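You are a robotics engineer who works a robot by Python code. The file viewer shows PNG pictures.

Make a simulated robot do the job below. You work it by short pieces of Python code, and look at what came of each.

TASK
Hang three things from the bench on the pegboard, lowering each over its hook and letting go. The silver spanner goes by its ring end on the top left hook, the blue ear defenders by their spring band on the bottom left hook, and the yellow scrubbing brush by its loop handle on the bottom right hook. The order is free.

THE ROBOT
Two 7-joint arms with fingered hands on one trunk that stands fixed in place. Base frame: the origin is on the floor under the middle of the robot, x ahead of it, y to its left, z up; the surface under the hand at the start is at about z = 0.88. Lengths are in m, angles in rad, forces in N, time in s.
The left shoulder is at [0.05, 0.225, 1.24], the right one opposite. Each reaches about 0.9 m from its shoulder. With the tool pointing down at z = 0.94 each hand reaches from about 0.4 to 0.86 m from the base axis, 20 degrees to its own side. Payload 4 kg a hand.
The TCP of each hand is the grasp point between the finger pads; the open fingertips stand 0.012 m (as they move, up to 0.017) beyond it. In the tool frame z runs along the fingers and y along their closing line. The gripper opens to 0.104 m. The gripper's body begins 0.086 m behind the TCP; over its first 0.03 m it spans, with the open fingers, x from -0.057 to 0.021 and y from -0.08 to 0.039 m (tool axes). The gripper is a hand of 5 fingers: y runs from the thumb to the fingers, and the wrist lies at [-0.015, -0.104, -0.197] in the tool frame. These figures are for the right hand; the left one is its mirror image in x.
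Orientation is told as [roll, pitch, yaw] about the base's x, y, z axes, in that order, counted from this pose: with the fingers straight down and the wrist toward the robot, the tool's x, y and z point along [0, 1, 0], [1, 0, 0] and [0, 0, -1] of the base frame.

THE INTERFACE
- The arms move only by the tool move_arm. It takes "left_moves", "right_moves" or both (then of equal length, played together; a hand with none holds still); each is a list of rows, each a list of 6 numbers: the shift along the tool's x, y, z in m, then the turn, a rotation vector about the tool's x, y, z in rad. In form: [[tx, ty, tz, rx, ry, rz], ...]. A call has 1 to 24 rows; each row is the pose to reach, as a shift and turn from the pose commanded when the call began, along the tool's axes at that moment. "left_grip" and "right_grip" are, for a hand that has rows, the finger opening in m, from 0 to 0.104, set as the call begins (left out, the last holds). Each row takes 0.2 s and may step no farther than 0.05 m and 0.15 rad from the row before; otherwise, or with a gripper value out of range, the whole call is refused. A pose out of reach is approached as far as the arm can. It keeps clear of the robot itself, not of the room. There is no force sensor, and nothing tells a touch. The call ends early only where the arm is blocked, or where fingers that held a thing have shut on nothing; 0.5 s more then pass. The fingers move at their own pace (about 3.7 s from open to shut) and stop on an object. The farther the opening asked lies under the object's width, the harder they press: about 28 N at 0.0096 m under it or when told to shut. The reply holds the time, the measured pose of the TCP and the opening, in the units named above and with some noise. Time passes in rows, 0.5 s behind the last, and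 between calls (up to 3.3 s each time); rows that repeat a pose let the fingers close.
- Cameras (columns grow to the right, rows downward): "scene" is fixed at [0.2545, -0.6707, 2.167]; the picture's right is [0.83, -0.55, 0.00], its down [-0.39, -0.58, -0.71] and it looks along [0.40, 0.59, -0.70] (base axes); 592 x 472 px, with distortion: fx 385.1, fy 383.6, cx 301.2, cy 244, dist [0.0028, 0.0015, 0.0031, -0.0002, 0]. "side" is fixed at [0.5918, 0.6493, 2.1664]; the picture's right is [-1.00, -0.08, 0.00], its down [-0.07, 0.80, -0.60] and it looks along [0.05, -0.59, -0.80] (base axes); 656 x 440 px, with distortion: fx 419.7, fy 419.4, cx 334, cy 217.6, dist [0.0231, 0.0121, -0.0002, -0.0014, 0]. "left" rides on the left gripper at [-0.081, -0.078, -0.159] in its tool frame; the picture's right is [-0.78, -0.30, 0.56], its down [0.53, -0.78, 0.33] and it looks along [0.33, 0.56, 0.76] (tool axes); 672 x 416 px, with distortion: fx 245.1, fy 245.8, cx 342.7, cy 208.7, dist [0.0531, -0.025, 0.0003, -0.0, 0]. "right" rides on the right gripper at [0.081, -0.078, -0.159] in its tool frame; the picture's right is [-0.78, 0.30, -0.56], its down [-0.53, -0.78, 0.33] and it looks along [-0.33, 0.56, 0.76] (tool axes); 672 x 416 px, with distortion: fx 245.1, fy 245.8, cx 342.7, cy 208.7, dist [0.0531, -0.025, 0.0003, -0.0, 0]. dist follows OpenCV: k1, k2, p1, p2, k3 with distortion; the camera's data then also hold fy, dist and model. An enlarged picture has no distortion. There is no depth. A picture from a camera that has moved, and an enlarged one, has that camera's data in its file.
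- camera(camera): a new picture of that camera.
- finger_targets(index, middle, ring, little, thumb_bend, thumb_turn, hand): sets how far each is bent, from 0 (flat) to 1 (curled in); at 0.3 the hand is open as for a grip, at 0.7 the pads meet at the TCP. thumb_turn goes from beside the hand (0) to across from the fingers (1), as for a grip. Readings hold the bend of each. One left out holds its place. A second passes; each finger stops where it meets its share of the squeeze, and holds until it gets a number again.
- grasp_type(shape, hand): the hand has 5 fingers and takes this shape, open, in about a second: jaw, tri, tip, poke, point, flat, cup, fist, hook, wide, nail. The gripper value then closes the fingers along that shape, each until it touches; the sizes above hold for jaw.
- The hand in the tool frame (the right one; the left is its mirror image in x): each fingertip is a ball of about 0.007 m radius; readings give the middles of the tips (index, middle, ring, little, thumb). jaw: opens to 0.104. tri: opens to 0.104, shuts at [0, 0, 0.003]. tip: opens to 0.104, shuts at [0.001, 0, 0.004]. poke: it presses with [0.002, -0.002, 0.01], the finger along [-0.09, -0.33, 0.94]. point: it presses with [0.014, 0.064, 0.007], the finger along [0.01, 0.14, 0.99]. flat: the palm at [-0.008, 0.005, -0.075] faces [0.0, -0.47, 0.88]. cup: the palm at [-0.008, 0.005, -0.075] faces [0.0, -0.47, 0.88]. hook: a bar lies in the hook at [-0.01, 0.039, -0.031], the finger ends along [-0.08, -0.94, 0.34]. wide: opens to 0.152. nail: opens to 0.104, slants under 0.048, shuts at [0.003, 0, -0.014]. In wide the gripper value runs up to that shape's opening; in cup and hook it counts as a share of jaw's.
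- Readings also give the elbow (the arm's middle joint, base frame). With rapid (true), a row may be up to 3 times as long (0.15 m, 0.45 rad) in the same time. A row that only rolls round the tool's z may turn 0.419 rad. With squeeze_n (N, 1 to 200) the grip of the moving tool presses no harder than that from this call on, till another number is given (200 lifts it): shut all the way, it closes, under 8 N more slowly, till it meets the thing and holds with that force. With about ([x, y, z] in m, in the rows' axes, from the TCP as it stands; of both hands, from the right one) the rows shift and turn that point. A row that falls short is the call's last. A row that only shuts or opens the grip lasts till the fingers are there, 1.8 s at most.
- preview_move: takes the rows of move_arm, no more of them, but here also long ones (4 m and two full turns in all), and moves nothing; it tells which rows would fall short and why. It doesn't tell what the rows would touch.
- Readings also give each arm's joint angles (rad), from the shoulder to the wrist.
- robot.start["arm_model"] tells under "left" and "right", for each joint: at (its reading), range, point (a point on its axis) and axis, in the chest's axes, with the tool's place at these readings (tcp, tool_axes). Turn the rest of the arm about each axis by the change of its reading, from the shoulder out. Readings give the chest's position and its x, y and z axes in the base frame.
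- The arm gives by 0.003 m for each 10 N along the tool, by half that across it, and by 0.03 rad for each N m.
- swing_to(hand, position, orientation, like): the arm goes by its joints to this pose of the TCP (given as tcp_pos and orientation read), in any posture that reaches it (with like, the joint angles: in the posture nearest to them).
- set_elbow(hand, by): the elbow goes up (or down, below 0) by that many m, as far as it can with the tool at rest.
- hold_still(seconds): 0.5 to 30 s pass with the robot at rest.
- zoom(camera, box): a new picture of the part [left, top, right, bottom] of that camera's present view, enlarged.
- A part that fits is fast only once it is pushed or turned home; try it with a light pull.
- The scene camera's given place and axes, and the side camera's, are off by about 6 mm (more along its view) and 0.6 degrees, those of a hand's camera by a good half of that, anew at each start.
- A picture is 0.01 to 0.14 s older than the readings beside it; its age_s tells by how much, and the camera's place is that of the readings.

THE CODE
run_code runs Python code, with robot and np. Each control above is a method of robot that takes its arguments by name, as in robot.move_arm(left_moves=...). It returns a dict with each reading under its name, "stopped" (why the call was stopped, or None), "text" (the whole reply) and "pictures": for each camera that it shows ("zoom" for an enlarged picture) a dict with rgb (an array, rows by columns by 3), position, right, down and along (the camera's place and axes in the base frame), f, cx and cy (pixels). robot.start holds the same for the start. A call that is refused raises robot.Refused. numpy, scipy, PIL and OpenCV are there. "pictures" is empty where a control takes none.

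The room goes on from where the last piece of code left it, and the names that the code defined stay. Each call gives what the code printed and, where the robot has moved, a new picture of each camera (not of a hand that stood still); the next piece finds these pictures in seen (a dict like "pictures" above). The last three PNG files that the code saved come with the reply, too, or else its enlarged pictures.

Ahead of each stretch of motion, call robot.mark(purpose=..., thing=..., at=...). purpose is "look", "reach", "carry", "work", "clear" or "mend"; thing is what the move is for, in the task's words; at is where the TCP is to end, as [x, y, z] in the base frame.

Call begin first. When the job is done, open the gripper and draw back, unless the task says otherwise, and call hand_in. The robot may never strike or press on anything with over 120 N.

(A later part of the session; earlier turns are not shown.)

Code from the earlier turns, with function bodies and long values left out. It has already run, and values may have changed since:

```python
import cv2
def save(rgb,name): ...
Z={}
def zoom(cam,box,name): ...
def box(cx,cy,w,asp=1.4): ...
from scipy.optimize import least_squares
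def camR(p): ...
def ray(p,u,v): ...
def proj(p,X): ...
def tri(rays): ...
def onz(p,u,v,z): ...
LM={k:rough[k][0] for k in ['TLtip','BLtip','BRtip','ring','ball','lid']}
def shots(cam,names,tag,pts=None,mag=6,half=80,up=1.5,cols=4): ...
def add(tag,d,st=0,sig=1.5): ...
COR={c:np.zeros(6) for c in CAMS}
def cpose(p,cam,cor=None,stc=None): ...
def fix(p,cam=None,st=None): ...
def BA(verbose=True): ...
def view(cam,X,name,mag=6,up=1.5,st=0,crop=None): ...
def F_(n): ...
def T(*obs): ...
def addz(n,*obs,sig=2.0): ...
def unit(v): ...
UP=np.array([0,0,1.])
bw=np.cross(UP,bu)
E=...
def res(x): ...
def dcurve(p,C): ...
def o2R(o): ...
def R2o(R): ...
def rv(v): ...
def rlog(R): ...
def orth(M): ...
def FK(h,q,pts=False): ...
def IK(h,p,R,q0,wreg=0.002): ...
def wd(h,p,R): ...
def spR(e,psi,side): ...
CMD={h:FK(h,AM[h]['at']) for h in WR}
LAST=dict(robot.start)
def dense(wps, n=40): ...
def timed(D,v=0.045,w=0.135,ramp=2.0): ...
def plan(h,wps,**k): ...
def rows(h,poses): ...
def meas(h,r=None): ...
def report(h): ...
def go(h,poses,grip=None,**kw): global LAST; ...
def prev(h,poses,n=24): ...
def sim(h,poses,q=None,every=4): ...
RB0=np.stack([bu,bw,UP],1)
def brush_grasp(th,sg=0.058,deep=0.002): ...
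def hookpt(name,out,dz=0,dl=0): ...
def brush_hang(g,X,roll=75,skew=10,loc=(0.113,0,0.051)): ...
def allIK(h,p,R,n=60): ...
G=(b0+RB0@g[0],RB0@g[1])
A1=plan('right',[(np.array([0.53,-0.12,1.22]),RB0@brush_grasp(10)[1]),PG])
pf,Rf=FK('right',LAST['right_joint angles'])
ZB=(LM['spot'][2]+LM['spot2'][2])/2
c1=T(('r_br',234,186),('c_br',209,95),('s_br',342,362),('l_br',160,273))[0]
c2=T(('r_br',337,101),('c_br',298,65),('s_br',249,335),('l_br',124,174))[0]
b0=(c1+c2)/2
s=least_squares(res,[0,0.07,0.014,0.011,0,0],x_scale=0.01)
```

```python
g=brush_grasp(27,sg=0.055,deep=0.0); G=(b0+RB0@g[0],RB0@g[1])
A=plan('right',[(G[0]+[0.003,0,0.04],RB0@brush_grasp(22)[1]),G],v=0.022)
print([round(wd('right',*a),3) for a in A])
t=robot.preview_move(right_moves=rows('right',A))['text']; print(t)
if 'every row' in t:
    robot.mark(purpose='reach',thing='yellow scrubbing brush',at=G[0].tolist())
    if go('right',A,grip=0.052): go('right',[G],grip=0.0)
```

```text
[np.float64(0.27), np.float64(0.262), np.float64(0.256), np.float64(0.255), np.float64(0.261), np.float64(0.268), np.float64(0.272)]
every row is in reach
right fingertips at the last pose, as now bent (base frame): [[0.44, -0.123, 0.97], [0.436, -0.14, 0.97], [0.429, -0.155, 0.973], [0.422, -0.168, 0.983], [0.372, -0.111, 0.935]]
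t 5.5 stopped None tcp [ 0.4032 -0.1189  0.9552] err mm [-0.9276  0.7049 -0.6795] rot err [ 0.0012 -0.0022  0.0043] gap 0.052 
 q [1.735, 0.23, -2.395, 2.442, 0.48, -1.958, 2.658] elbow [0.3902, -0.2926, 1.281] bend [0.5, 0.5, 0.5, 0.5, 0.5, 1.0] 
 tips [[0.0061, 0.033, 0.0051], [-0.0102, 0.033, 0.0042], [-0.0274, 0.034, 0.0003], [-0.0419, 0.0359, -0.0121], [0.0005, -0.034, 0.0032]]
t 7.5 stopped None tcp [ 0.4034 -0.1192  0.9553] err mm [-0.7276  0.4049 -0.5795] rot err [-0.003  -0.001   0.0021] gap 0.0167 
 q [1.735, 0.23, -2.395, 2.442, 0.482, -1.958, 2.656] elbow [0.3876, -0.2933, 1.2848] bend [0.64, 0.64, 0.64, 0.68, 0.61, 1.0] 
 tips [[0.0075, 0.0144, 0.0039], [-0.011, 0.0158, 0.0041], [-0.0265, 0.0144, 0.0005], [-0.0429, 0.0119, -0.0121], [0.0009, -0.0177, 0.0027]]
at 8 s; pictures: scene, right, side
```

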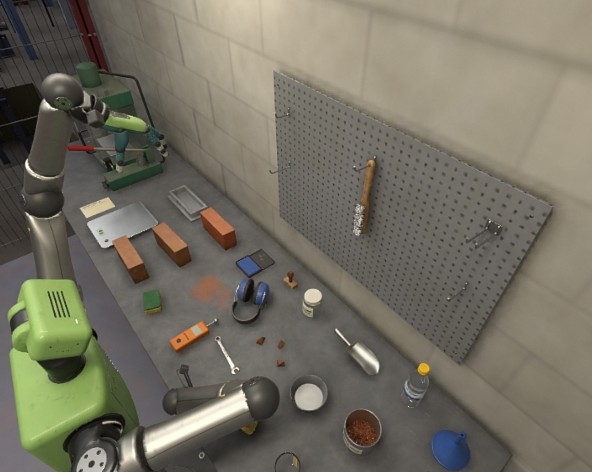

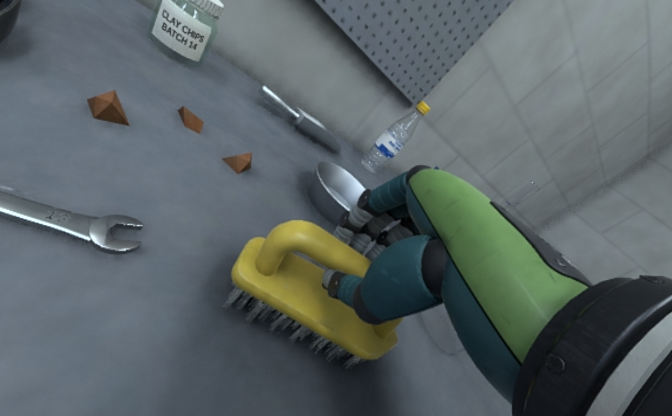

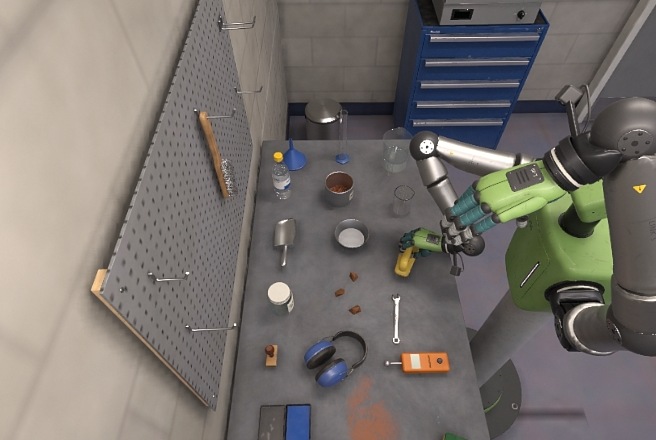

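```python
view('right',b0+RB0@[0.05,0,0.055],'r_br2',mag=2.5,st=2)
view('side',b0+RB0@[0.05,0,0.055],'s_br2',mag=6)
shots('right',['jawA','jawB','t13','cap'],'m_r2')
```

```text
at 8 s; pictures: r_br2.png, s_br2.png, m_r2.png
```

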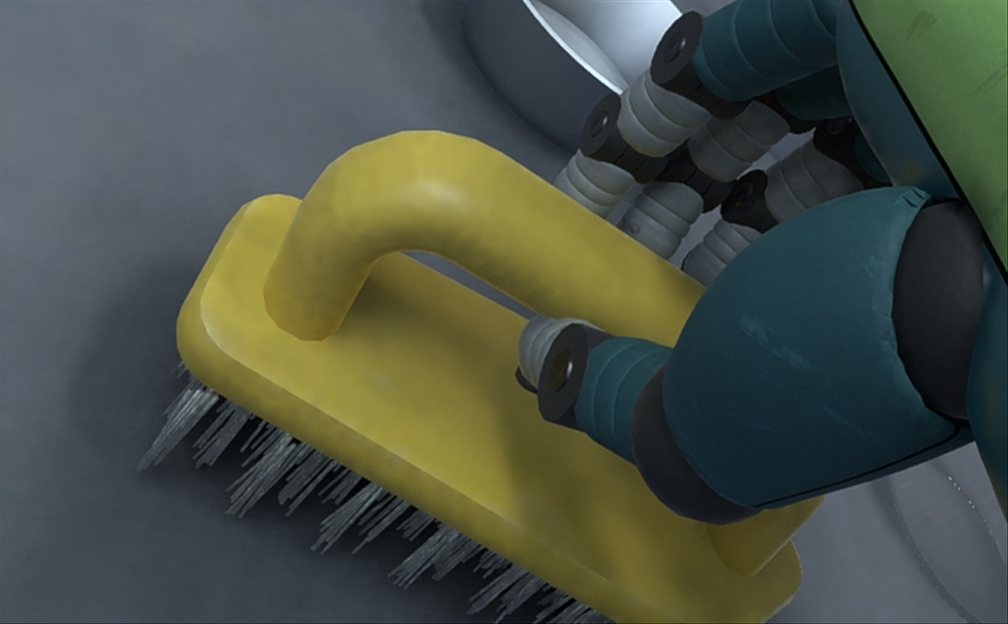

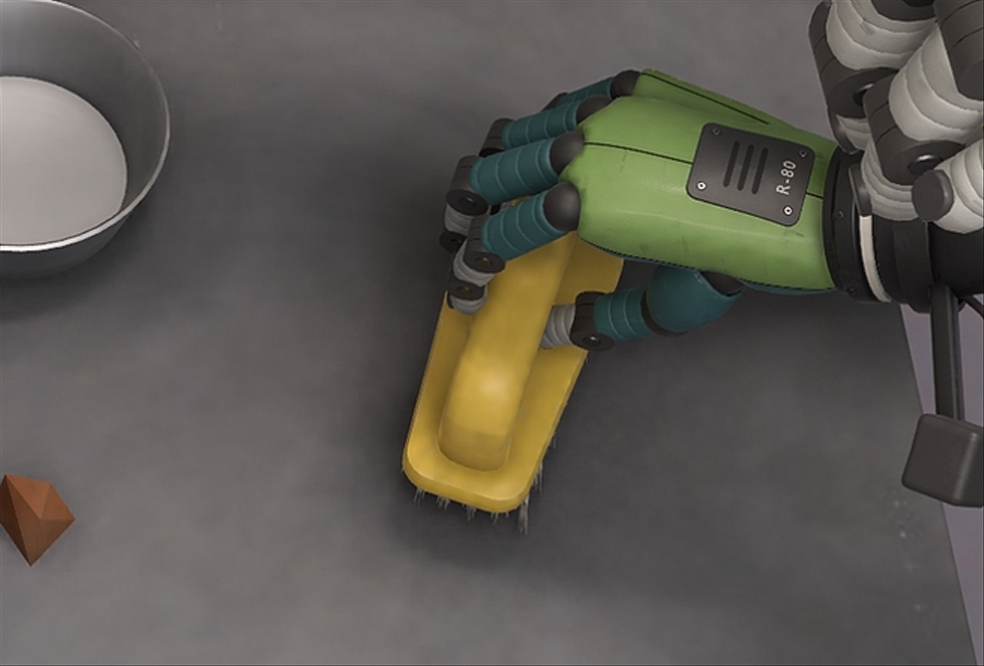

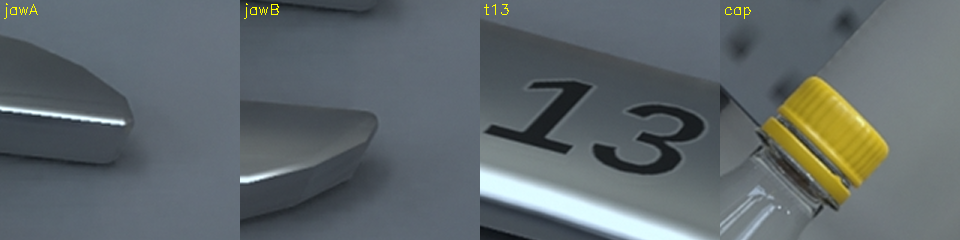

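```python
add('m_r2',dict(jawA=(127,118),jawB=(374,118),t13=(600,127)),st=2,sig=6)
add('m_r2',dict(cap=(852,111)),st=2,sig=2.5)
BA(False); print({k:LM[k] for k in ['t13','ring','spot','spot2','BRtip','TLtip','bristle']}, COR)
print('bristle expected',proj(F_('r_br2'),LM['bristle']))
ZB=(LM['spot'][2]+LM['spot2'][2])/2
c1=T(('r_br',234,186),('c_br',209,95),('s_br',342,362),('l_br',160,273))[0];c2=T(('r_br',337,101),('c_br',298,65),('s_br',249,335),('l_br',124,174))[0]
b0=(c1+c2)/2; print(b0,ZB); b0[2]=ZB
E['r_br2']=[(520,167),(680,268),(460,265),(540,311)]
rs=[ray(F_(n),u,v) for n in E for u,v in E[n]]
s=least_squares(res,[0,0.07,0.014,0.011,0,0],x_scale=0.01); print(s.x,np.sqrt(np.diag(np.linalg.inv(s.jac.T@s.jac))),s.fun)
p,R=meas('right'); print('handle centre in tool',R.T@(b0+RB0@[0.055,s.x[0],s.x[1]]-p))
def onplane(p,u,v,X,n):
    o,d=ray(p,u,v); return o+d*((X-o)@n)/(d@n)
for u,v in [(335,332),(355,292),(372,264),(395,252),(430,253),(480,276),(540,311),(420,130),(600,217),(708,527)]:
    print((u,v),RB0.T@(onplane(F_('r_br2'),u,v,b0,bw)-b0))
```

```text
rms 0.45150833349515507 worst [('jawB', 'left', 0, np.float64(1.3)), ('lid', 'left', 0, np.float64(1.2)), ('cap', 'right', 0, np.float64(1.0)), ('ball', 'scene', 0, np.float64(1.0))]
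{'t13': array([0.4304, 0.0404, 0.8863]), 'ring': array([0.4328, 0.1594, 0.8894]), 'spot': array([0.4448, 0.0696, 0.881 ]), 'spot2': array([0.7644, 0.1723, 0.8805]), 'BRtip': array([ 0.8845, -0.3816,  1.4007]), 'TLtip': array([0.8359, 0.3526, 1.6021]), 'bristle': array([ 0.3913, -0.0658,  0.8834])} {'scene': array([-0.0031, -0.0006,  0.0064, -0.0024,  0.0035, -0.0014]), 'side': array([ 0.0008, -0.0009,  0.0022, -0.0006,  0.0041, -0.0003]), 'left': array([ 0.0009, -0.0002, -0.0072, -0.0023,  0.001 , -0.0006]), 'right': array([-0.0009, -0.0016,  0.0013, -0.0017, -0.0006, -0.0002])}
bristle expected [156.1543 457.7093]
[ 0.4187 -0.0666  0.9147] 0.8807432970328132
[0.0001 0.0749 0.0132 0.0093 0.0048 0.018 ] [0.0001 0.0004 0.0001 0.0004 0.0029 0.0128] [ 1.0073  0.1595  1.7197  1.634  -0.4383  0.0345 -1.882  -1.4519 -0.0608 -0.4844 -1.3924 -0.0111  0.9204 -2.0748 -0.6637  0.5045  1.806   2.0743
 -0.6644 -0.4835  0.1526 -1.513   0.1374  0.9043 -0.561 ]
handle centre in tool [-0.0002  0.0008  0.    ]
(335, 332) [ 0.0251 -0.      0.0261]
(355, 292) [ 0.0222 -0.      0.0391]
(372, 264) [ 0.0208 -0.      0.048 ]
(395, 252) [0.0226 0.     0.0538]
(430, 253) [0.0282 0.     0.0581]
(480, 276) [0.0395 0.     0.0594]
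(540, 311) [ 0.055  -0.      0.0593]
(420, 130) [0.0099 0.     0.0822]
(600, 217) [ 0.0484 -0.      0.0872]
(708, 527) [0.1342 0.     0.0256]
at 8 s; pictures: none, as the robot has not moved
```

```python
LFT=unit((LM['scrTL']-LM['scrTR'])*[1,1,0]); NIN=np.cross(LFT,UP)
p,R=meas('right'); g=(RB0.T@(p-b0),RB0.T@R)
H0=brush_hang(g,hookpt('BR',0.135,0.0),roll=85,skew=-10,loc=(0.102,0,0.051))
for out,dz,loc in[(0.05,0,(0.102,0,0.051)),(0.05,-0.019,(0.117,0,0.05))]:
    print(wd('right',*brush_hang(g,hookpt('BR',out,dz),roll=85,skew=-10,loc=loc)))
A=plan('right',[(G[0]+[0.05,0,0.10],G[1],(0.6,0.2)),H0],v=0.04,ramp=3)
t=robot.preview_move(right_moves=rows('right',A))['text']; print(len(A),t)
if 'every row' in t:
    robot.mark(purpose='carry',thing='yellow scrubbing brush',at=H0[0].tolist())
    go('right',A)
```

```text
0.664667959794764
0.6574845589210783
19 every row is in reach
right fingertips at the last pose, as now bent (base frame): [[0.836, -0.353, 1.349], [0.837, -0.353, 1.367], [0.834, -0.353, 1.383], [0.824, -0.347, 1.4], [0.811, -0.375, 1.354]]
t 11.7 stopped None tcp [ 0.8219 -0.3633  1.3563] err mm [-0.7356 -2.749   0.6441] rot err [-0.0008  0.0002  0.0023] gap 0.0001 
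 q [2.128, 0.621, -2.15, 1.201, 0.51, -0.613, 0.087] elbow [0.3041, -0.417, 1.3841] bend [0.72, 0.72, 0.72, 0.7, 0.77, 1.0] 
 tips [[0.0071, -0.0012, 0.0017], [-0.0121, 0.0026, 0.0018], [-0.0278, 0.0013, -0.0017], [-0.0413, 0.0094, -0.0129], [-0.0013, 0.0107, -0.0048]]
at 12 s; pictures: scene, right, side
```

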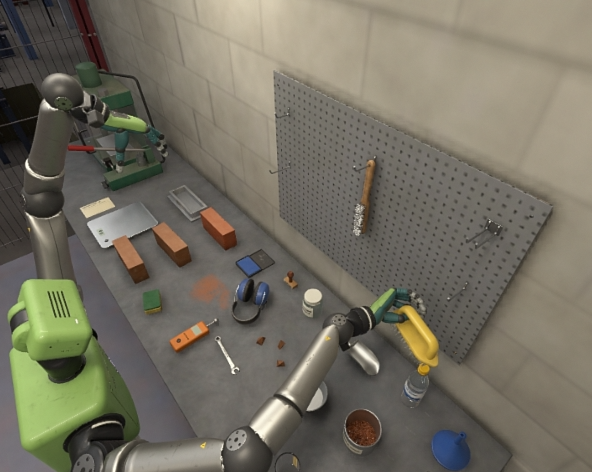

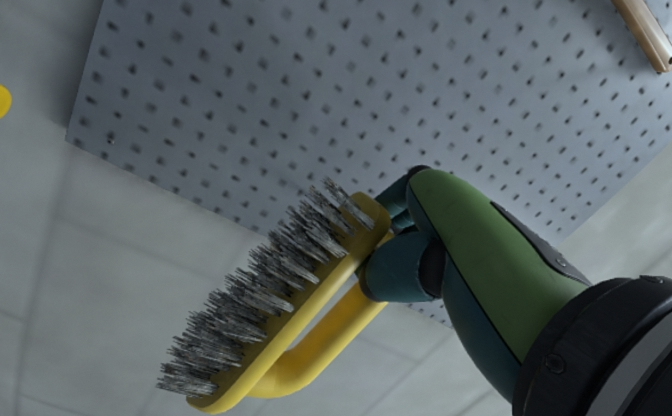

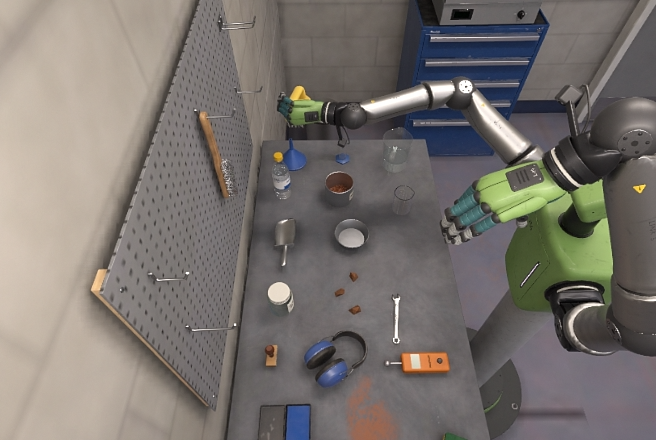

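```python
print(LAST['text'])
X=meas('right')[0]+[0,-0.03,-0.03]
view('scene',X,'c_br3',mag=4.5);view('side',X,'s_br3',mag=6)
def viewbox(cam,box,name,up=1.5,st=0):
    p=robot.zoom(camera=cam,box=box)['pictures']['zoom'];H,W=p['rgb'].shape[:2]
    im=cv2.warpAffine(p['rgb'],np.array([[up,0,0],[0,up,0]],float),(int(W*up),int(H*up)),flags=cv2.INTER_CUBIC)
    q={k:p[k] for k in ['position','right','down','along']}
    q.update(f=p['f']*up,cx=p['cx']*up,cy=p['cy']*up,cam=cam,rgb=im,st=st); Z[name]=q; save(im,name+'.png')
viewbox('right',[130,160,500,416],'r_br3',st=3)
```

```text
t: 11.7
left_tcp_pos: [0.3891, 0.2498, 1.6351]
left_orientation: [-0.002, -0.001, 0.127]
left_finger_gap: 0.1035
left_shape: jaw
left_bend: [0.3, 0.3, 0.3, 0.3, 0.3, 0.97]
left_fingertips: [[-0.0068, 0.0577, 0.0021], [0.0113, 0.0594, 0.0043], [0.0276, 0.0604, -0.0003], [0.0433, 0.0578, -0.019], [-0.0003, -0.0592, 0.0022]]
left_joint angles: [2.875, 0.431, -1.848, 0.834, 1.936, -2.011, 0.482]
left_elbow: [0.1412, 0.356, 1.5511]
right_tcp_pos: [0.8219, -0.3633, 1.3563]
right_orientation: [-1.495, -0.036, 0.748]
right_finger_gap: 0.0001
right_shape: jaw
right_bend: [0.72, 0.72, 0.72, 0.7, 0.77, 1.0]
right_fingertips: [[0.0071, -0.0012, 0.0017], [-0.0121, 0.0026, 0.0018], [-0.0278, 0.0013, -0.0017], [-0.0413, 0.0094, -0.0129], [-0.0013, 0.0107, -0.0048]]
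right_joint angles: [2.128, 0.621, -2.15, 1.201, 0.51, -0.613, 0.087]
right_elbow: [0.3041, -0.417, 1.3841]
right joints allow a turn about the tool's z of: [2.269, -1.396]
chest position: [-0.0, -0.0007, 1.2398]
chest axes: [[1.0, 0.0, -0.0001], [0.0, 1.0, 0.0001], [0.0001, -0.0001, 1.0]]
at 12 s; pictures: c_br3.png, s_br3.png, r_br3.png
```

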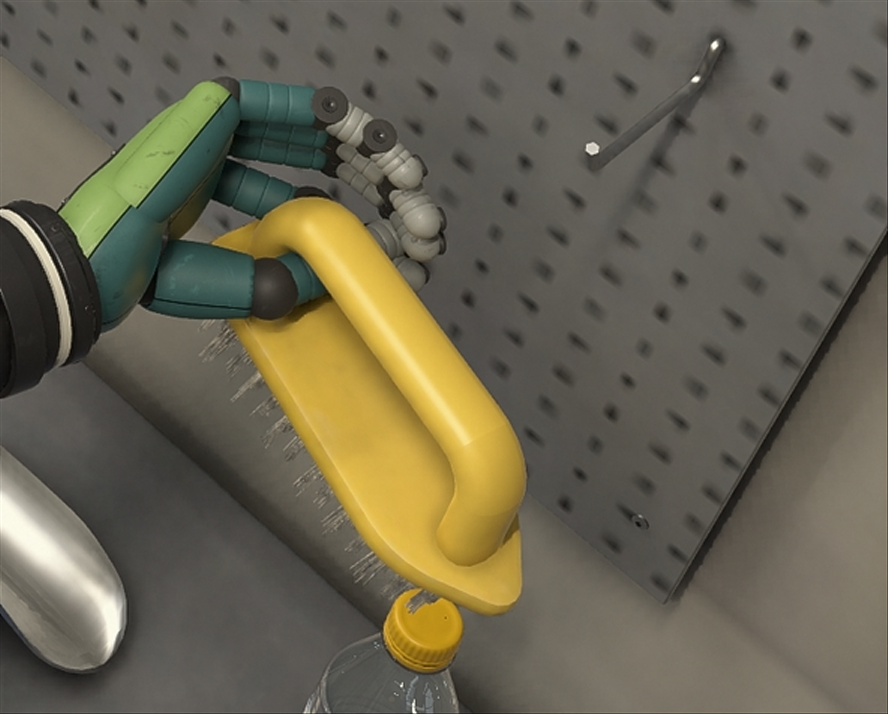

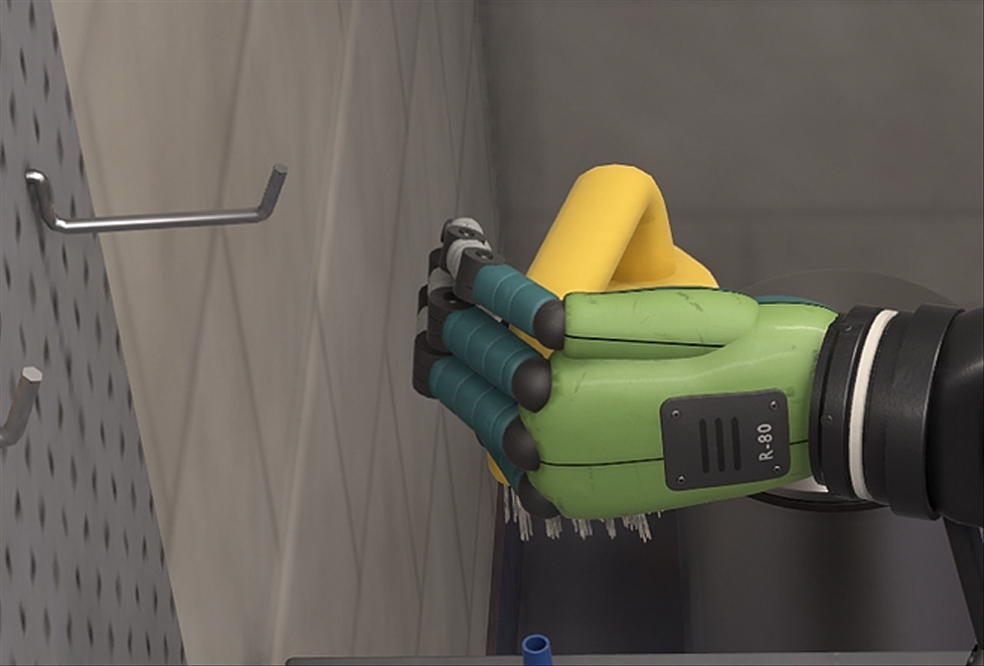

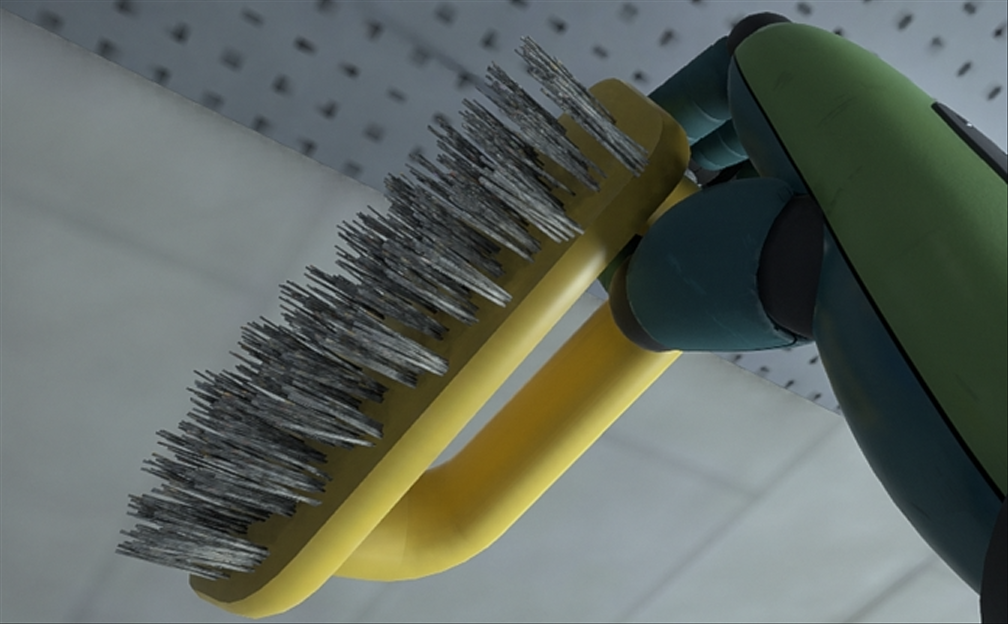

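```python
def ymask(im):
    h=cv2.cvtColor(im,cv2.COLOR_RGB2HSV); m=((h[...,0]>15)&(h[...,0]<36)&(h[...,1]>105)&(h[...,2]>35)).astype(np.uint8)
    return cv2.morphologyEx(m,cv2.MORPH_OPEN,np.ones((3,3)))
def cpts(n,excl=[],N=45):
    m=ymask(Z[n]['rgb']);H,W=m.shape; cs,_=cv2.findContours(m,cv2.RETR_LIST,cv2.CHAIN_APPROX_NONE)
    c=np.vstack([c[:,0] for c in cs if len(c)>150]); k=(c[:,0]>4)&(c[:,0]<W-5)&(c[:,1]>4)&(c[:,1]<H-5)
    for l,t,r,b in excl: k&=~((c[:,0]>l)&(c[:,0]<r)&(c[:,1]>t)&(c[:,1]<b))
    c=c[k]; return c[np.linspace(0,len(c)-1,N).astype(int)].astype(float)
def segd(P,V):
    d=np.full(P.shape[:-1],9.)
    for a,b in zip(V[:-1],V[1:]):
        t=np.clip((P-a)@(b-a)/((b-a)@(b-a)),0,1); d=np.minimum(d,np.linalg.norm(P-a-t[...,None]*(b-a),axis=-1))
    return d
def bsdf(P,x):
    s0,w0,s1,w1,s2,w2,s3,a0,a1,a2,h1,e0,e1,e2,h2,hr=x
    s,w,h=P[...,0],np.abs(P[...,1]),P[...,2]
    V=np.array([[s0,0],[s0,w0],[s1,w1],[s2,w2],[s3,0.]]); Q=np.stack([s,w],-1); d=segd(Q,V)
    ins=np.ones(s.shape,bool)
    for a,b in zip(V[:-1],V[1:]): ins&=((b-a)[0]*(w-a[1])-(b-a)[1]*(s-a[0]))<=0
    d=np.where(ins,-d,d)-0.008; dz=np.abs(h-0.028)-0.004
    pl=np.hypot(np.maximum(d,0),np.maximum(dz,0))+np.minimum(np.maximum(d,dz),0)-0.002
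    C=np.array([[a0,0.032],[a1,0.058],[(a1*0.7+a2*0.3),h1-0.005],[a2,h1],[e2,h2],[e1*0.65+e2*0.35,h2-0.005],[e1,0.058],[e0,0.032]])
    hd=np.hypot(segd(np.stack([s,h],-1),C),np.maximum(w-(0.013-hr),0))-hr
    return np.minimum(pl,hd)
def sil(O,D,x):
    t0=np.einsum('ij,ij->i',np.array([0.075,0,0.05])-O,D); ts=t0[:,None]+np.linspace(-0.1,0.1,51)
    d=bsdf(O[:,None]+D[:,None]*ts[...,None],x); tb=ts[np.arange(len(O)),d.argmin(1)]
    ts=tb[:,None]+np.linspace(-0.004,0.004,17); return bsdf(O[:,None]+D[:,None]*ts[...,None],x).min(1)
def raysof(pts):
    r=[ray(F_(n),u,v) for n in pts for u,v in pts[n]]; return np.array([a for a,b in r]),np.array([b for a,b in r])
O,D=raysof({'s_br':cpts('s_br'),'c_br':cpts('c_br'),'r_br':cpts('r_br'),'r_br1':cpts('r_br1',[(670,150,800,320)]),'r_br2':cpts('r_br2',[(505,280,1008,535),(130,340,620,624)])})
O=(O-b0)@RB0;D=D@RB0
x0=np.array([0.003,0.013,0.115,0.021,0.13,0.017,0.152,0.015,0.011,0.026,0.075,0.135,0.126,0.105,0.075,0.0095])
s=least_squares(lambda x:np.r_[sil(O,D,x)/0.0005,(x-x0)/0.004],x0,x_scale=0.001,diff_step=None,loss='soft_l1'); BX=s.x; print(BX,np.std(s.fun)*0.5)
def fitbrush(pts,p0,R0):
    O,D=raysof(pts); c=np.array([0.075,0,0.05])
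    def un(x): R=rv(x[3:])@R0; return p0+R0@c+x[:3]-R@c,R
    def f(x): p,R=un(x); return sil((O-p)@R,D@R,BX)/0.0005
    s=least_squares(f,np.zeros(6),x_scale=[.001]*3+[.02]*3); s=least_squares(f,s.x,x_scale=[.001]*3+[.02]*3,loss='soft_l1'); print('fit rms mm',np.std(s.fun)*0.5); return un(s.x)
tipX=T(('c_br3',505,605),('r_br3',240,605)); bl=T(('c_br3',222,243),('r_br3',665,110)); print(tipX,bl)
u_=unit(tipX[0]-bl[0]); w_=unit(np.cross(UP,u_)); R_=np.stack([u_,w_,np.cross(u_,w_)],1)
pts={'c_br3':cpts('c_br3',[(200,235,345,340),(370,575,475,700),(225,310,385,580)]),'s_br3':cpts('s_br3',[(400,270,984,666)],20),'r_br3':np.array([(225,607),(262,617),(300,602),(345,578),(400,581),(450,568),(500,535),(600,435),(670,364),(440,466),(480,425),(540,366),(595,313),(470,427),(540,347),(585,293),(610,79),(650,101),(686,135),(689,165),(192,585)],float)}
bp,bR=fitbrush(pts,tipX[0]-R_@[0.158,0,0.03],R_)
BOARD=np.stack([NIN,LFT,UP],1); print(bp,'\n',BOARD.T@bR)
p,R=meas('right'); g2=(bR.T@(p-bp),bR.T@R); print('tool in brush',g2); print('tips in brush',g2[0]+np.array(LAST['right_fingertips'])@g2[1].T)
gr=np.mgrid[-0.015:0.17:0.001,-0.035:0.035:0.001,0.02:0.09:0.001].reshape(3,-1).T; BS=gr[np.abs(bsdf(gr,BX))<0.0005]
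def overlay(n,P,out,col=(255,0,0)):
    im=Z[n]['rgb'].copy(); m=np.zeros(im.shape[:2],np.uint8)
    for u,v in proj(F_(n),P): cv2.circle(m,(int(u),int(v)),1,1,-1)
    m=cv2.morphologyEx(m,cv2.MORPH_CLOSE,np.ones((7,7))); cs,_=cv2.findContours(m,cv2.RETR_LIST,cv2.CHAIN_APPROX_NONE); cv2.drawContours(im,cs,-1,col,1); save(im,out)
for n in pts: overlay(n,bp+BS@bR.T,'o_'+n+'.png')
```

```text
[0.0067 0.0136 0.1135 0.0213 0.1277 0.0172 0.1476 0.0142 0.0085 0.0253 0.0749 0.135  0.1298 0.1091 0.0745 0.0058] 2.275355594769092
(array([ 0.7723, -0.4689,  1.3183]), array([0.0011, 0.0011])) (array([ 0.7824, -0.3089,  1.3396]), array([0.002, 0.002]))
fit rms mm 0.884241602643938
[ 0.7865 -0.3082  1.3107] 
 [[-0.1788  0.9801  0.0858]
 [-0.9673 -0.1592 -0.1975]
 [-0.1799 -0.1184  0.9765]]
tool in brush (array([0.0429, 0.0331, 0.0586]), array([[ 0.103 , -0.7328,  0.6726],
       [ 0.0881,  0.6803,  0.7276],
       [-0.9908, -0.0157,  0.1346]]))
tips in brush [[0.0457 0.0341 0.0518]
 [0.041  0.0351 0.0708]
 [0.038  0.0303 0.0859]
 [0.0231 0.0264 0.0976]
 [0.0317 0.0367 0.0591]]
at 12 s; pictures: o_c_br3.png, o_s_br3.png, o_r_br3.png
```

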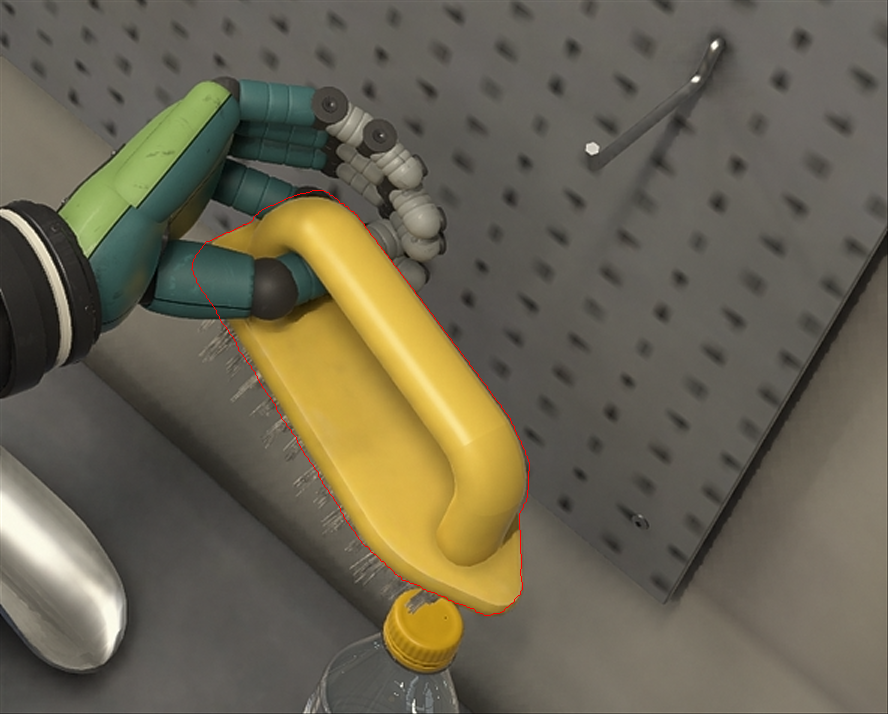

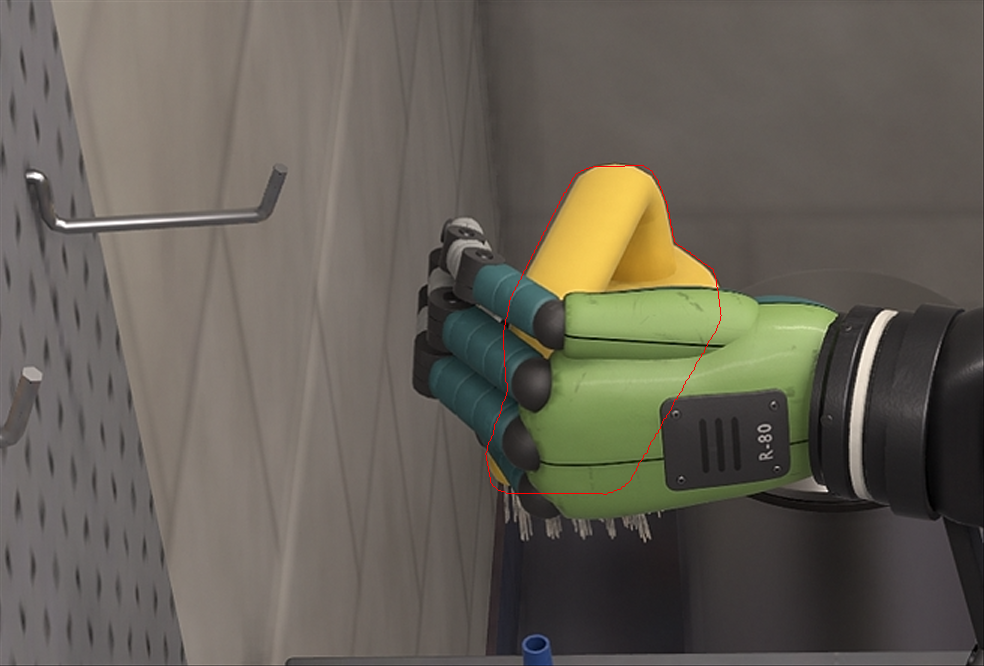

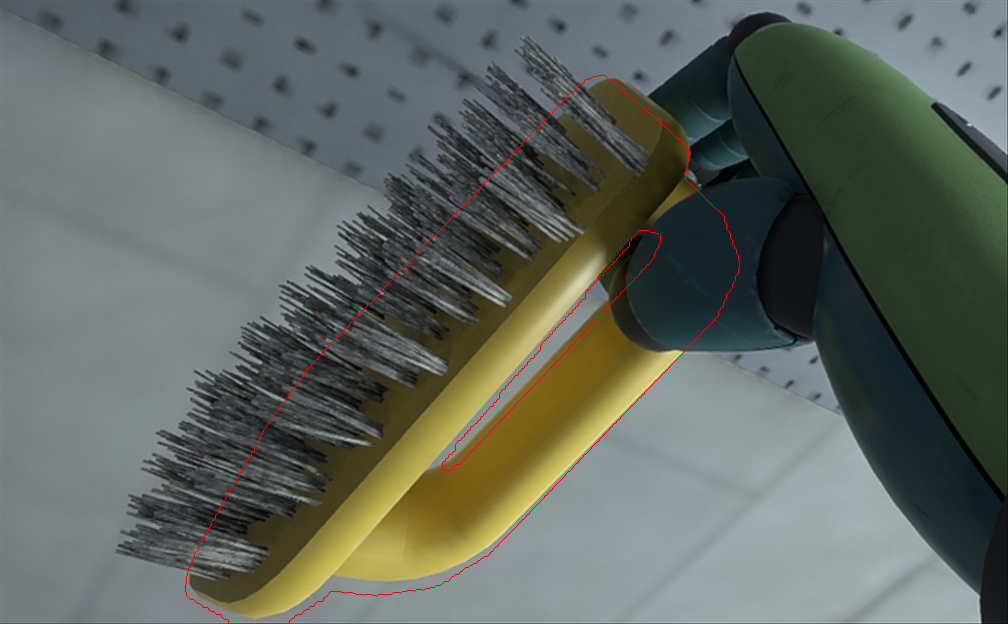

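```python
def cpts(n,excl=[],N=45):
    m=ymask(Z[n]['rgb']);H,W=m.shape; cs,_=cv2.findContours(m,cv2.RETR_EXTERNAL,cv2.CHAIN_APPROX_NONE)
    c=np.vstack([c[:,0] for c in cs if len(c)>200]); k=(c[:,0]>4)&(c[:,0]<W-5)&(c[:,1]>4)&(c[:,1]<H-5)
    for l,t,r,b in excl: k&=~((c[:,0]>l)&(c[:,0]<r)&(c[:,1]>t)&(c[:,1]<b))
    c=c[k]; return c[np.linspace(0,len(c)-1,N).astype(int)].astype(float)
view('scene',LM['scrTR']-UP*0.5,'c_scr',crop=300); view('right',LM['scrTR']-UP*0.5,'r_scr',st=3,crop=300)
O,D=raysof({'s_br':cpts('s_br'),'c_br':cpts('c_br'),'r_br':cpts('r_br'),'r_br1':cpts('r_br1',[(670,150,800,320)]),'r_br2':np.vstack([cpts('r_br2',[(395,240,600,400),(505,280,1008,535),(130,340,620,624)]),[(355,292),(372,264),(395,252),(430,253),(480,276),(540,311)]])})
O=(O-b0)@RB0;D=D@RB0
s=least_squares(lambda x:np.r_[sil(O,D,x)/0.0005,(x-x0)/0.004],x0,x_scale=0.001,loss='cauchy'); BX=s.x; print(BX,np.median(np.abs(s.fun))*0.5)
bp,bR=fitbrush(pts,bp,bR); print(bp,'\n',BOARD.T@bR)
p,R=meas('right'); g2=(bR.T@(p-bp),bR.T@R); print('tool in brush',g2)
BS=gr[np.abs(bsdf(gr,BX))<0.0005]
for n,o in {'littlePIP':(('c_br3',329,104),('s_br3',480,257)),'littleDIP':(('c_br3',379,135),('s_br3',461,234)),'littleMCP':(('c_br3',224,93),('s_br3',556,323)),'thumbMCP':(('c_br3',268,288),('r_br3',672,290)),'hooktip':(('c_br3',592,148),('s_br3',281,168)),'hookbend':(('c_br3',597,163),('s_br3',263,214)),'hookbase':(('c_br3',698,84),('s_br3',54,226))}.items():
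    X,e=T(*o); print(n,R.T@(X-p),bR.T@(X-bp),BOARD.T@(X-LM['BRtip']),e)
overlay('r_br3',bp+BS@bR.T,'o_r.png')
```

```text
[0.0059 0.0133 0.1131 0.0213 0.128  0.017  0.1481 0.013  0.0106 0.0248 0.0743 0.135  0.1287 0.1085 0.0729 0.008 ] 0.4671809871668346
fit rms mm 0.7129284793198806
[ 0.7863 -0.3084  1.3105] 
 [[-0.1794  0.9794  0.0926]
 [-0.9676 -0.1587 -0.1965]
 [-0.1778 -0.1248  0.9761]]
tool in brush (array([0.0427, 0.0329, 0.0589]), array([[ 0.1008, -0.7334,  0.6723],
       [ 0.0946,  0.6798,  0.7273],
       [-0.9904, -0.0098,  0.1379]]))
littlePIP [-0.0564  0.0207 -0.0451] [-0.0085  0.0088  0.1083] [-0.0702  0.0681  0.016 ] [0.0002 0.0002]
littleDIP [-0.0526  0.0151 -0.0256] [0.0091 0.0196 0.1074] [-0.063   0.0495  0.0105] [0.0004 0.0004]
littleMCP [-0.051   0.0186 -0.0823] [-0.0314 -0.0191  0.0979] [-0.0945  0.0967  0.0133] [0.0003 0.0003]
thumbMCP [-0.001  -0.0232 -0.0518] [ 0.0248 -0.0206  0.053 ] [-0.1102  0.0514 -0.0403] [0.0025 0.0025]
hooktip [-0.0476  0.035   0.0522] [0.0474 0.0902 0.1129] [-0.0002  0.0002  0.0003] [0.0001 0.0001]
hookbend [-0.0306  0.0414  0.0592] [0.0491 0.1012 0.097 ] [ 0.0089 -0.0001 -0.0169] [0.0012 0.0012]
hookbase [-0.0262  0.0955  0.1016] [0.0384 0.1692 0.098 ] [ 0.0775 -0.0007 -0.0225] [0.0003 0.0003]
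at 12 s; pictures: c_scr.png, r_scr.png, o_r.png
```

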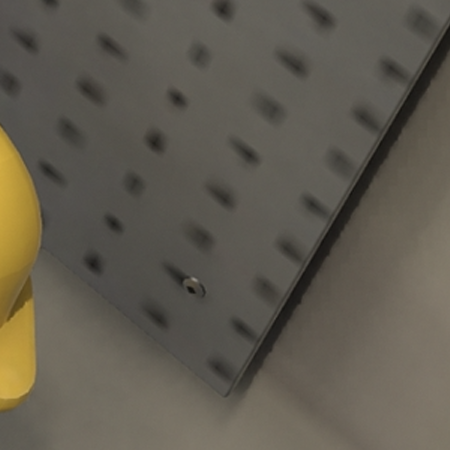

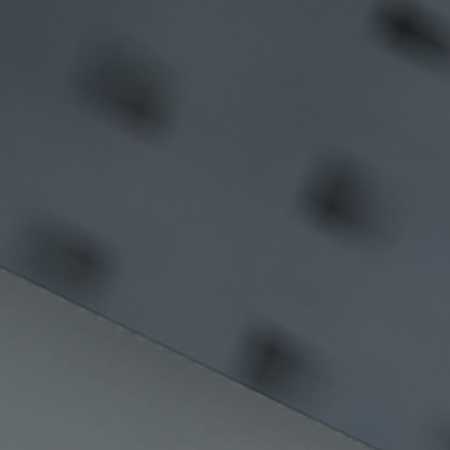

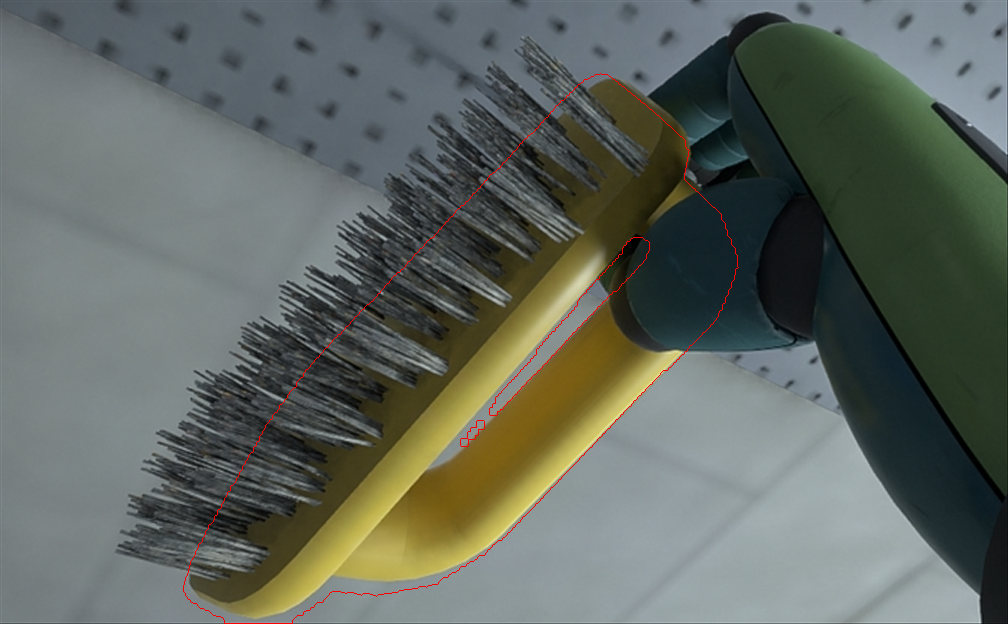

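```python
def hookline(name,L,n=40):
    t=LM[name+'tip']; V=np.array([[0,0,0],[0.009,0,-0.017],[L,0,-0.017-(L-0.009)*0.08]])@BOARD.T+t
    return np.vstack([np.linspace(V[0],V[1],20),np.linspace(V[1],V[2],n)])
HBR=hookline('BR',0.0775)
def bpose(a,dz,loc,al,yaw,tau):
    R=rv(-UP*np.radians(yaw))@rv(LFT*np.radians(tau))@rv(-NIN*np.radians(al))@np.stack([-LFT,NIN,UP],1)
    return LM['BRtip']+NIN*a+UP*dz-R@np.array([loc[0],0,loc[1]]),R
def btool(b,g=None): g=g or g2; return b[0]+b[1]@g[0],b[1]@g[1]
FING=np.array([[x,y,z] for x in(0.008,-0.012,-0.03) for y,z in[(0,0.002),(0.018,-0.008),(0.033,-0.028)]])
def binfo(b):
    t=btool(b); return 'clr %.4f wd %.3f finger-board %.3f brush-board %.3f'%(bsdf((HBR-b[0])@b[1],BX).min()-0.0025,wd('right',*t),0.083-0.009-((t[0]+FING@t[1].T-LM['BRtip'])@NIN).max(),0.083-((b[0]+BS[::20]@b[1].T-LM['BRtip'])@NIN).max())
for args in [(-0.055,0.003,(0.098,0.051),45,6,5),(-0.03,0.001,(0.098,0.051),45,6,5),(-0.015,0.0,(0.098,0.051),45,6,5),(0,-0.002,(0.098,0.051),48,7,6),(0.012,-0.005,(0.098,0.051),52,8,7),(0.024,-0.012,(0.1,0.051),58,9,8),(0.026,-0.0185,(0.108,0.05),70,10,9),(0.026,-0.0185,(0.118,0.048),82,10,9),(0.026,-0.0185,(0.121,0.045),82,10,9)]:
    print(args,binfo(bpose(*args)))
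B1=btool(bpose(-0.055,0.003,(0.098,0.051),45,6,5)); print(B1[0],CMD['right'][0])
A=plan('right',[B1],v=0.02,w=0.09,ramp=3); 
for p,R in A[::2]:
    Rb=R@g2[1].T; print(binfo((p-Rb@g2[0],Rb)),'finger-hook',np.linalg.norm((p+FING@R.T)[:,None]-HBR,axis=2).min().round(3))
prev('right',A+[btool(bpose(0.024,-0.012,(0.1,0.051),58,9,8)),btool(bpose(0.026,-0.0185,(0.118,0.048),82,10,9))])
```

```text
(-0.055, 0.003, (0.098, 0.051), 45, 6, 5) clr 0.0316 wd 0.605 finger-board 0.087 brush-board 0.110
(-0.03, 0.001, (0.098, 0.051), 45, 6, 5) clr 0.0128 wd 0.628 finger-board 0.062 brush-board 0.085
(-0.015, 0.0, (0.098, 0.051), 45, 6, 5) clr 0.0058 wd 0.643 finger-board 0.047 brush-board 0.070
(0, -0.002, (0.098, 0.051), 48, 7, 6) clr 0.0060 wd 0.657 finger-board 0.032 brush-board 0.055
(0.012, -0.005, (0.098, 0.051), 52, 8, 7) clr 0.0066 wd 0.667 finger-board 0.020 brush-board 0.044
(0.024, -0.012, (0.1, 0.051), 58, 9, 8) clr 0.0088 wd 0.677 finger-board 0.010 brush-board 0.032
(0.026, -0.0185, (0.108, 0.05), 70, 10, 9) clr 0.0098 wd 0.675 finger-board 0.012 brush-board 0.030
(0.026, -0.0185, (0.118, 0.048), 82, 10, 9) clr 0.0016 wd 0.673 finger-board 0.017 brush-board 0.031
(0.026, -0.0185, (0.121, 0.045), 82, 10, 9) clr -0.0006 wd 0.672 finger-board 0.017 brush-board 0.030
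[ 0.8598 -0.3425  1.3675] [ 0.8226 -0.3606  1.3557]
clr 0.0822 wd 0.584 finger-board 0.122 brush-board 0.147 finger-hook 0.063
clr 0.0771 wd 0.585 finger-board 0.118 brush-board 0.143 finger-hook 0.061
clr 0.0689 wd 0.588 finger-board 0.111 brush-board 0.138 finger-hook 0.059
clr 0.0601 wd 0.591 finger-board 0.104 brush-board 0.132 finger-hook 0.059
clr 0.0518 wd 0.595 finger-board 0.098 brush-board 0.126 finger-hook 0.058
clr 0.0435 wd 0.600 finger-board 0.092 brush-board 0.117 finger-hook 0.053
clr 0.0336 wd 0.604 finger-board 0.088 brush-board 0.111 finger-hook 0.05
16 rows; every row is in reach
right fingertips at the last pose, as now bent (base frame): [[0.934, -0.366, 1.306], [0.936, -0.347, 1.304], [0.932, -0.332, 1.304], [0.927, -0.317, 1.292], [0.934, -0.358, 1.294]]
at 12 s; pictures: scene, side
```

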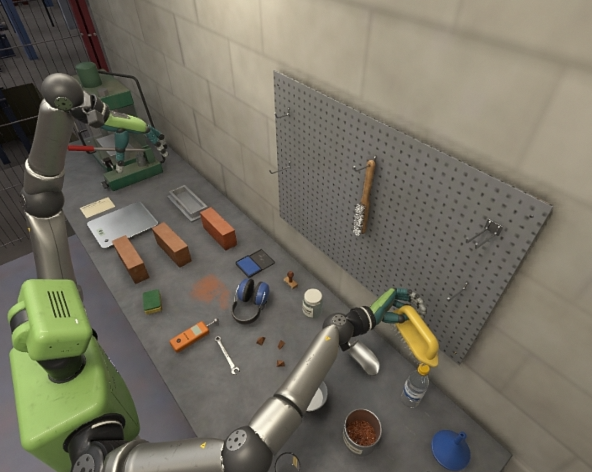

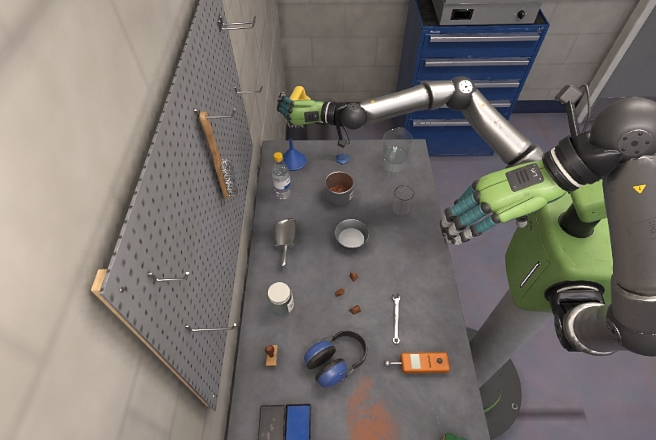

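```python
B1=btool(bpose(-0.05,0.003,(0.098,0.051),43,7,5))
A=plan('right',[B1],v=0.02,w=0.09,ramp=3)
robot.mark(purpose='mend',thing='yellow scrubbing brush',at=B1[0].tolist())
go('right',A)
X=LM['BRtip']-NIN*0.035-UP*0.015
view('scene',X,'c_br4',mag=4.5);view('side',X,'s_br4',mag=6);viewbox('right',[130,160,500,416],'r_br4',st=4)
```

```text
t 14.8 stopped None tcp [ 0.8663 -0.341   1.3684] err mm [ 0.5719  0.3929 -0.6464] rot err [ 0.0019 -0.0048 -0.0011] gap 0.0001 
 q [2.018, 0.553, -2.18, 1.033, 0.115, -0.393, -0.449] elbow [0.3315, -0.3951, 1.3608] bend [0.71, 0.71, 0.72, 0.7, 0.79, 1.0] 
 tips [[0.007, 0.0003, 0.0023], [-0.0113, 0.003, 0.0027], [-0.0278, 0.0013, -0.0017], [-0.0413, 0.0094, -0.0129], [-0.0013, 0.0107, -0.0048]]
at 15 s; pictures: scene, right, side, c_br4.png, s_br4.png, r_br4.png
```

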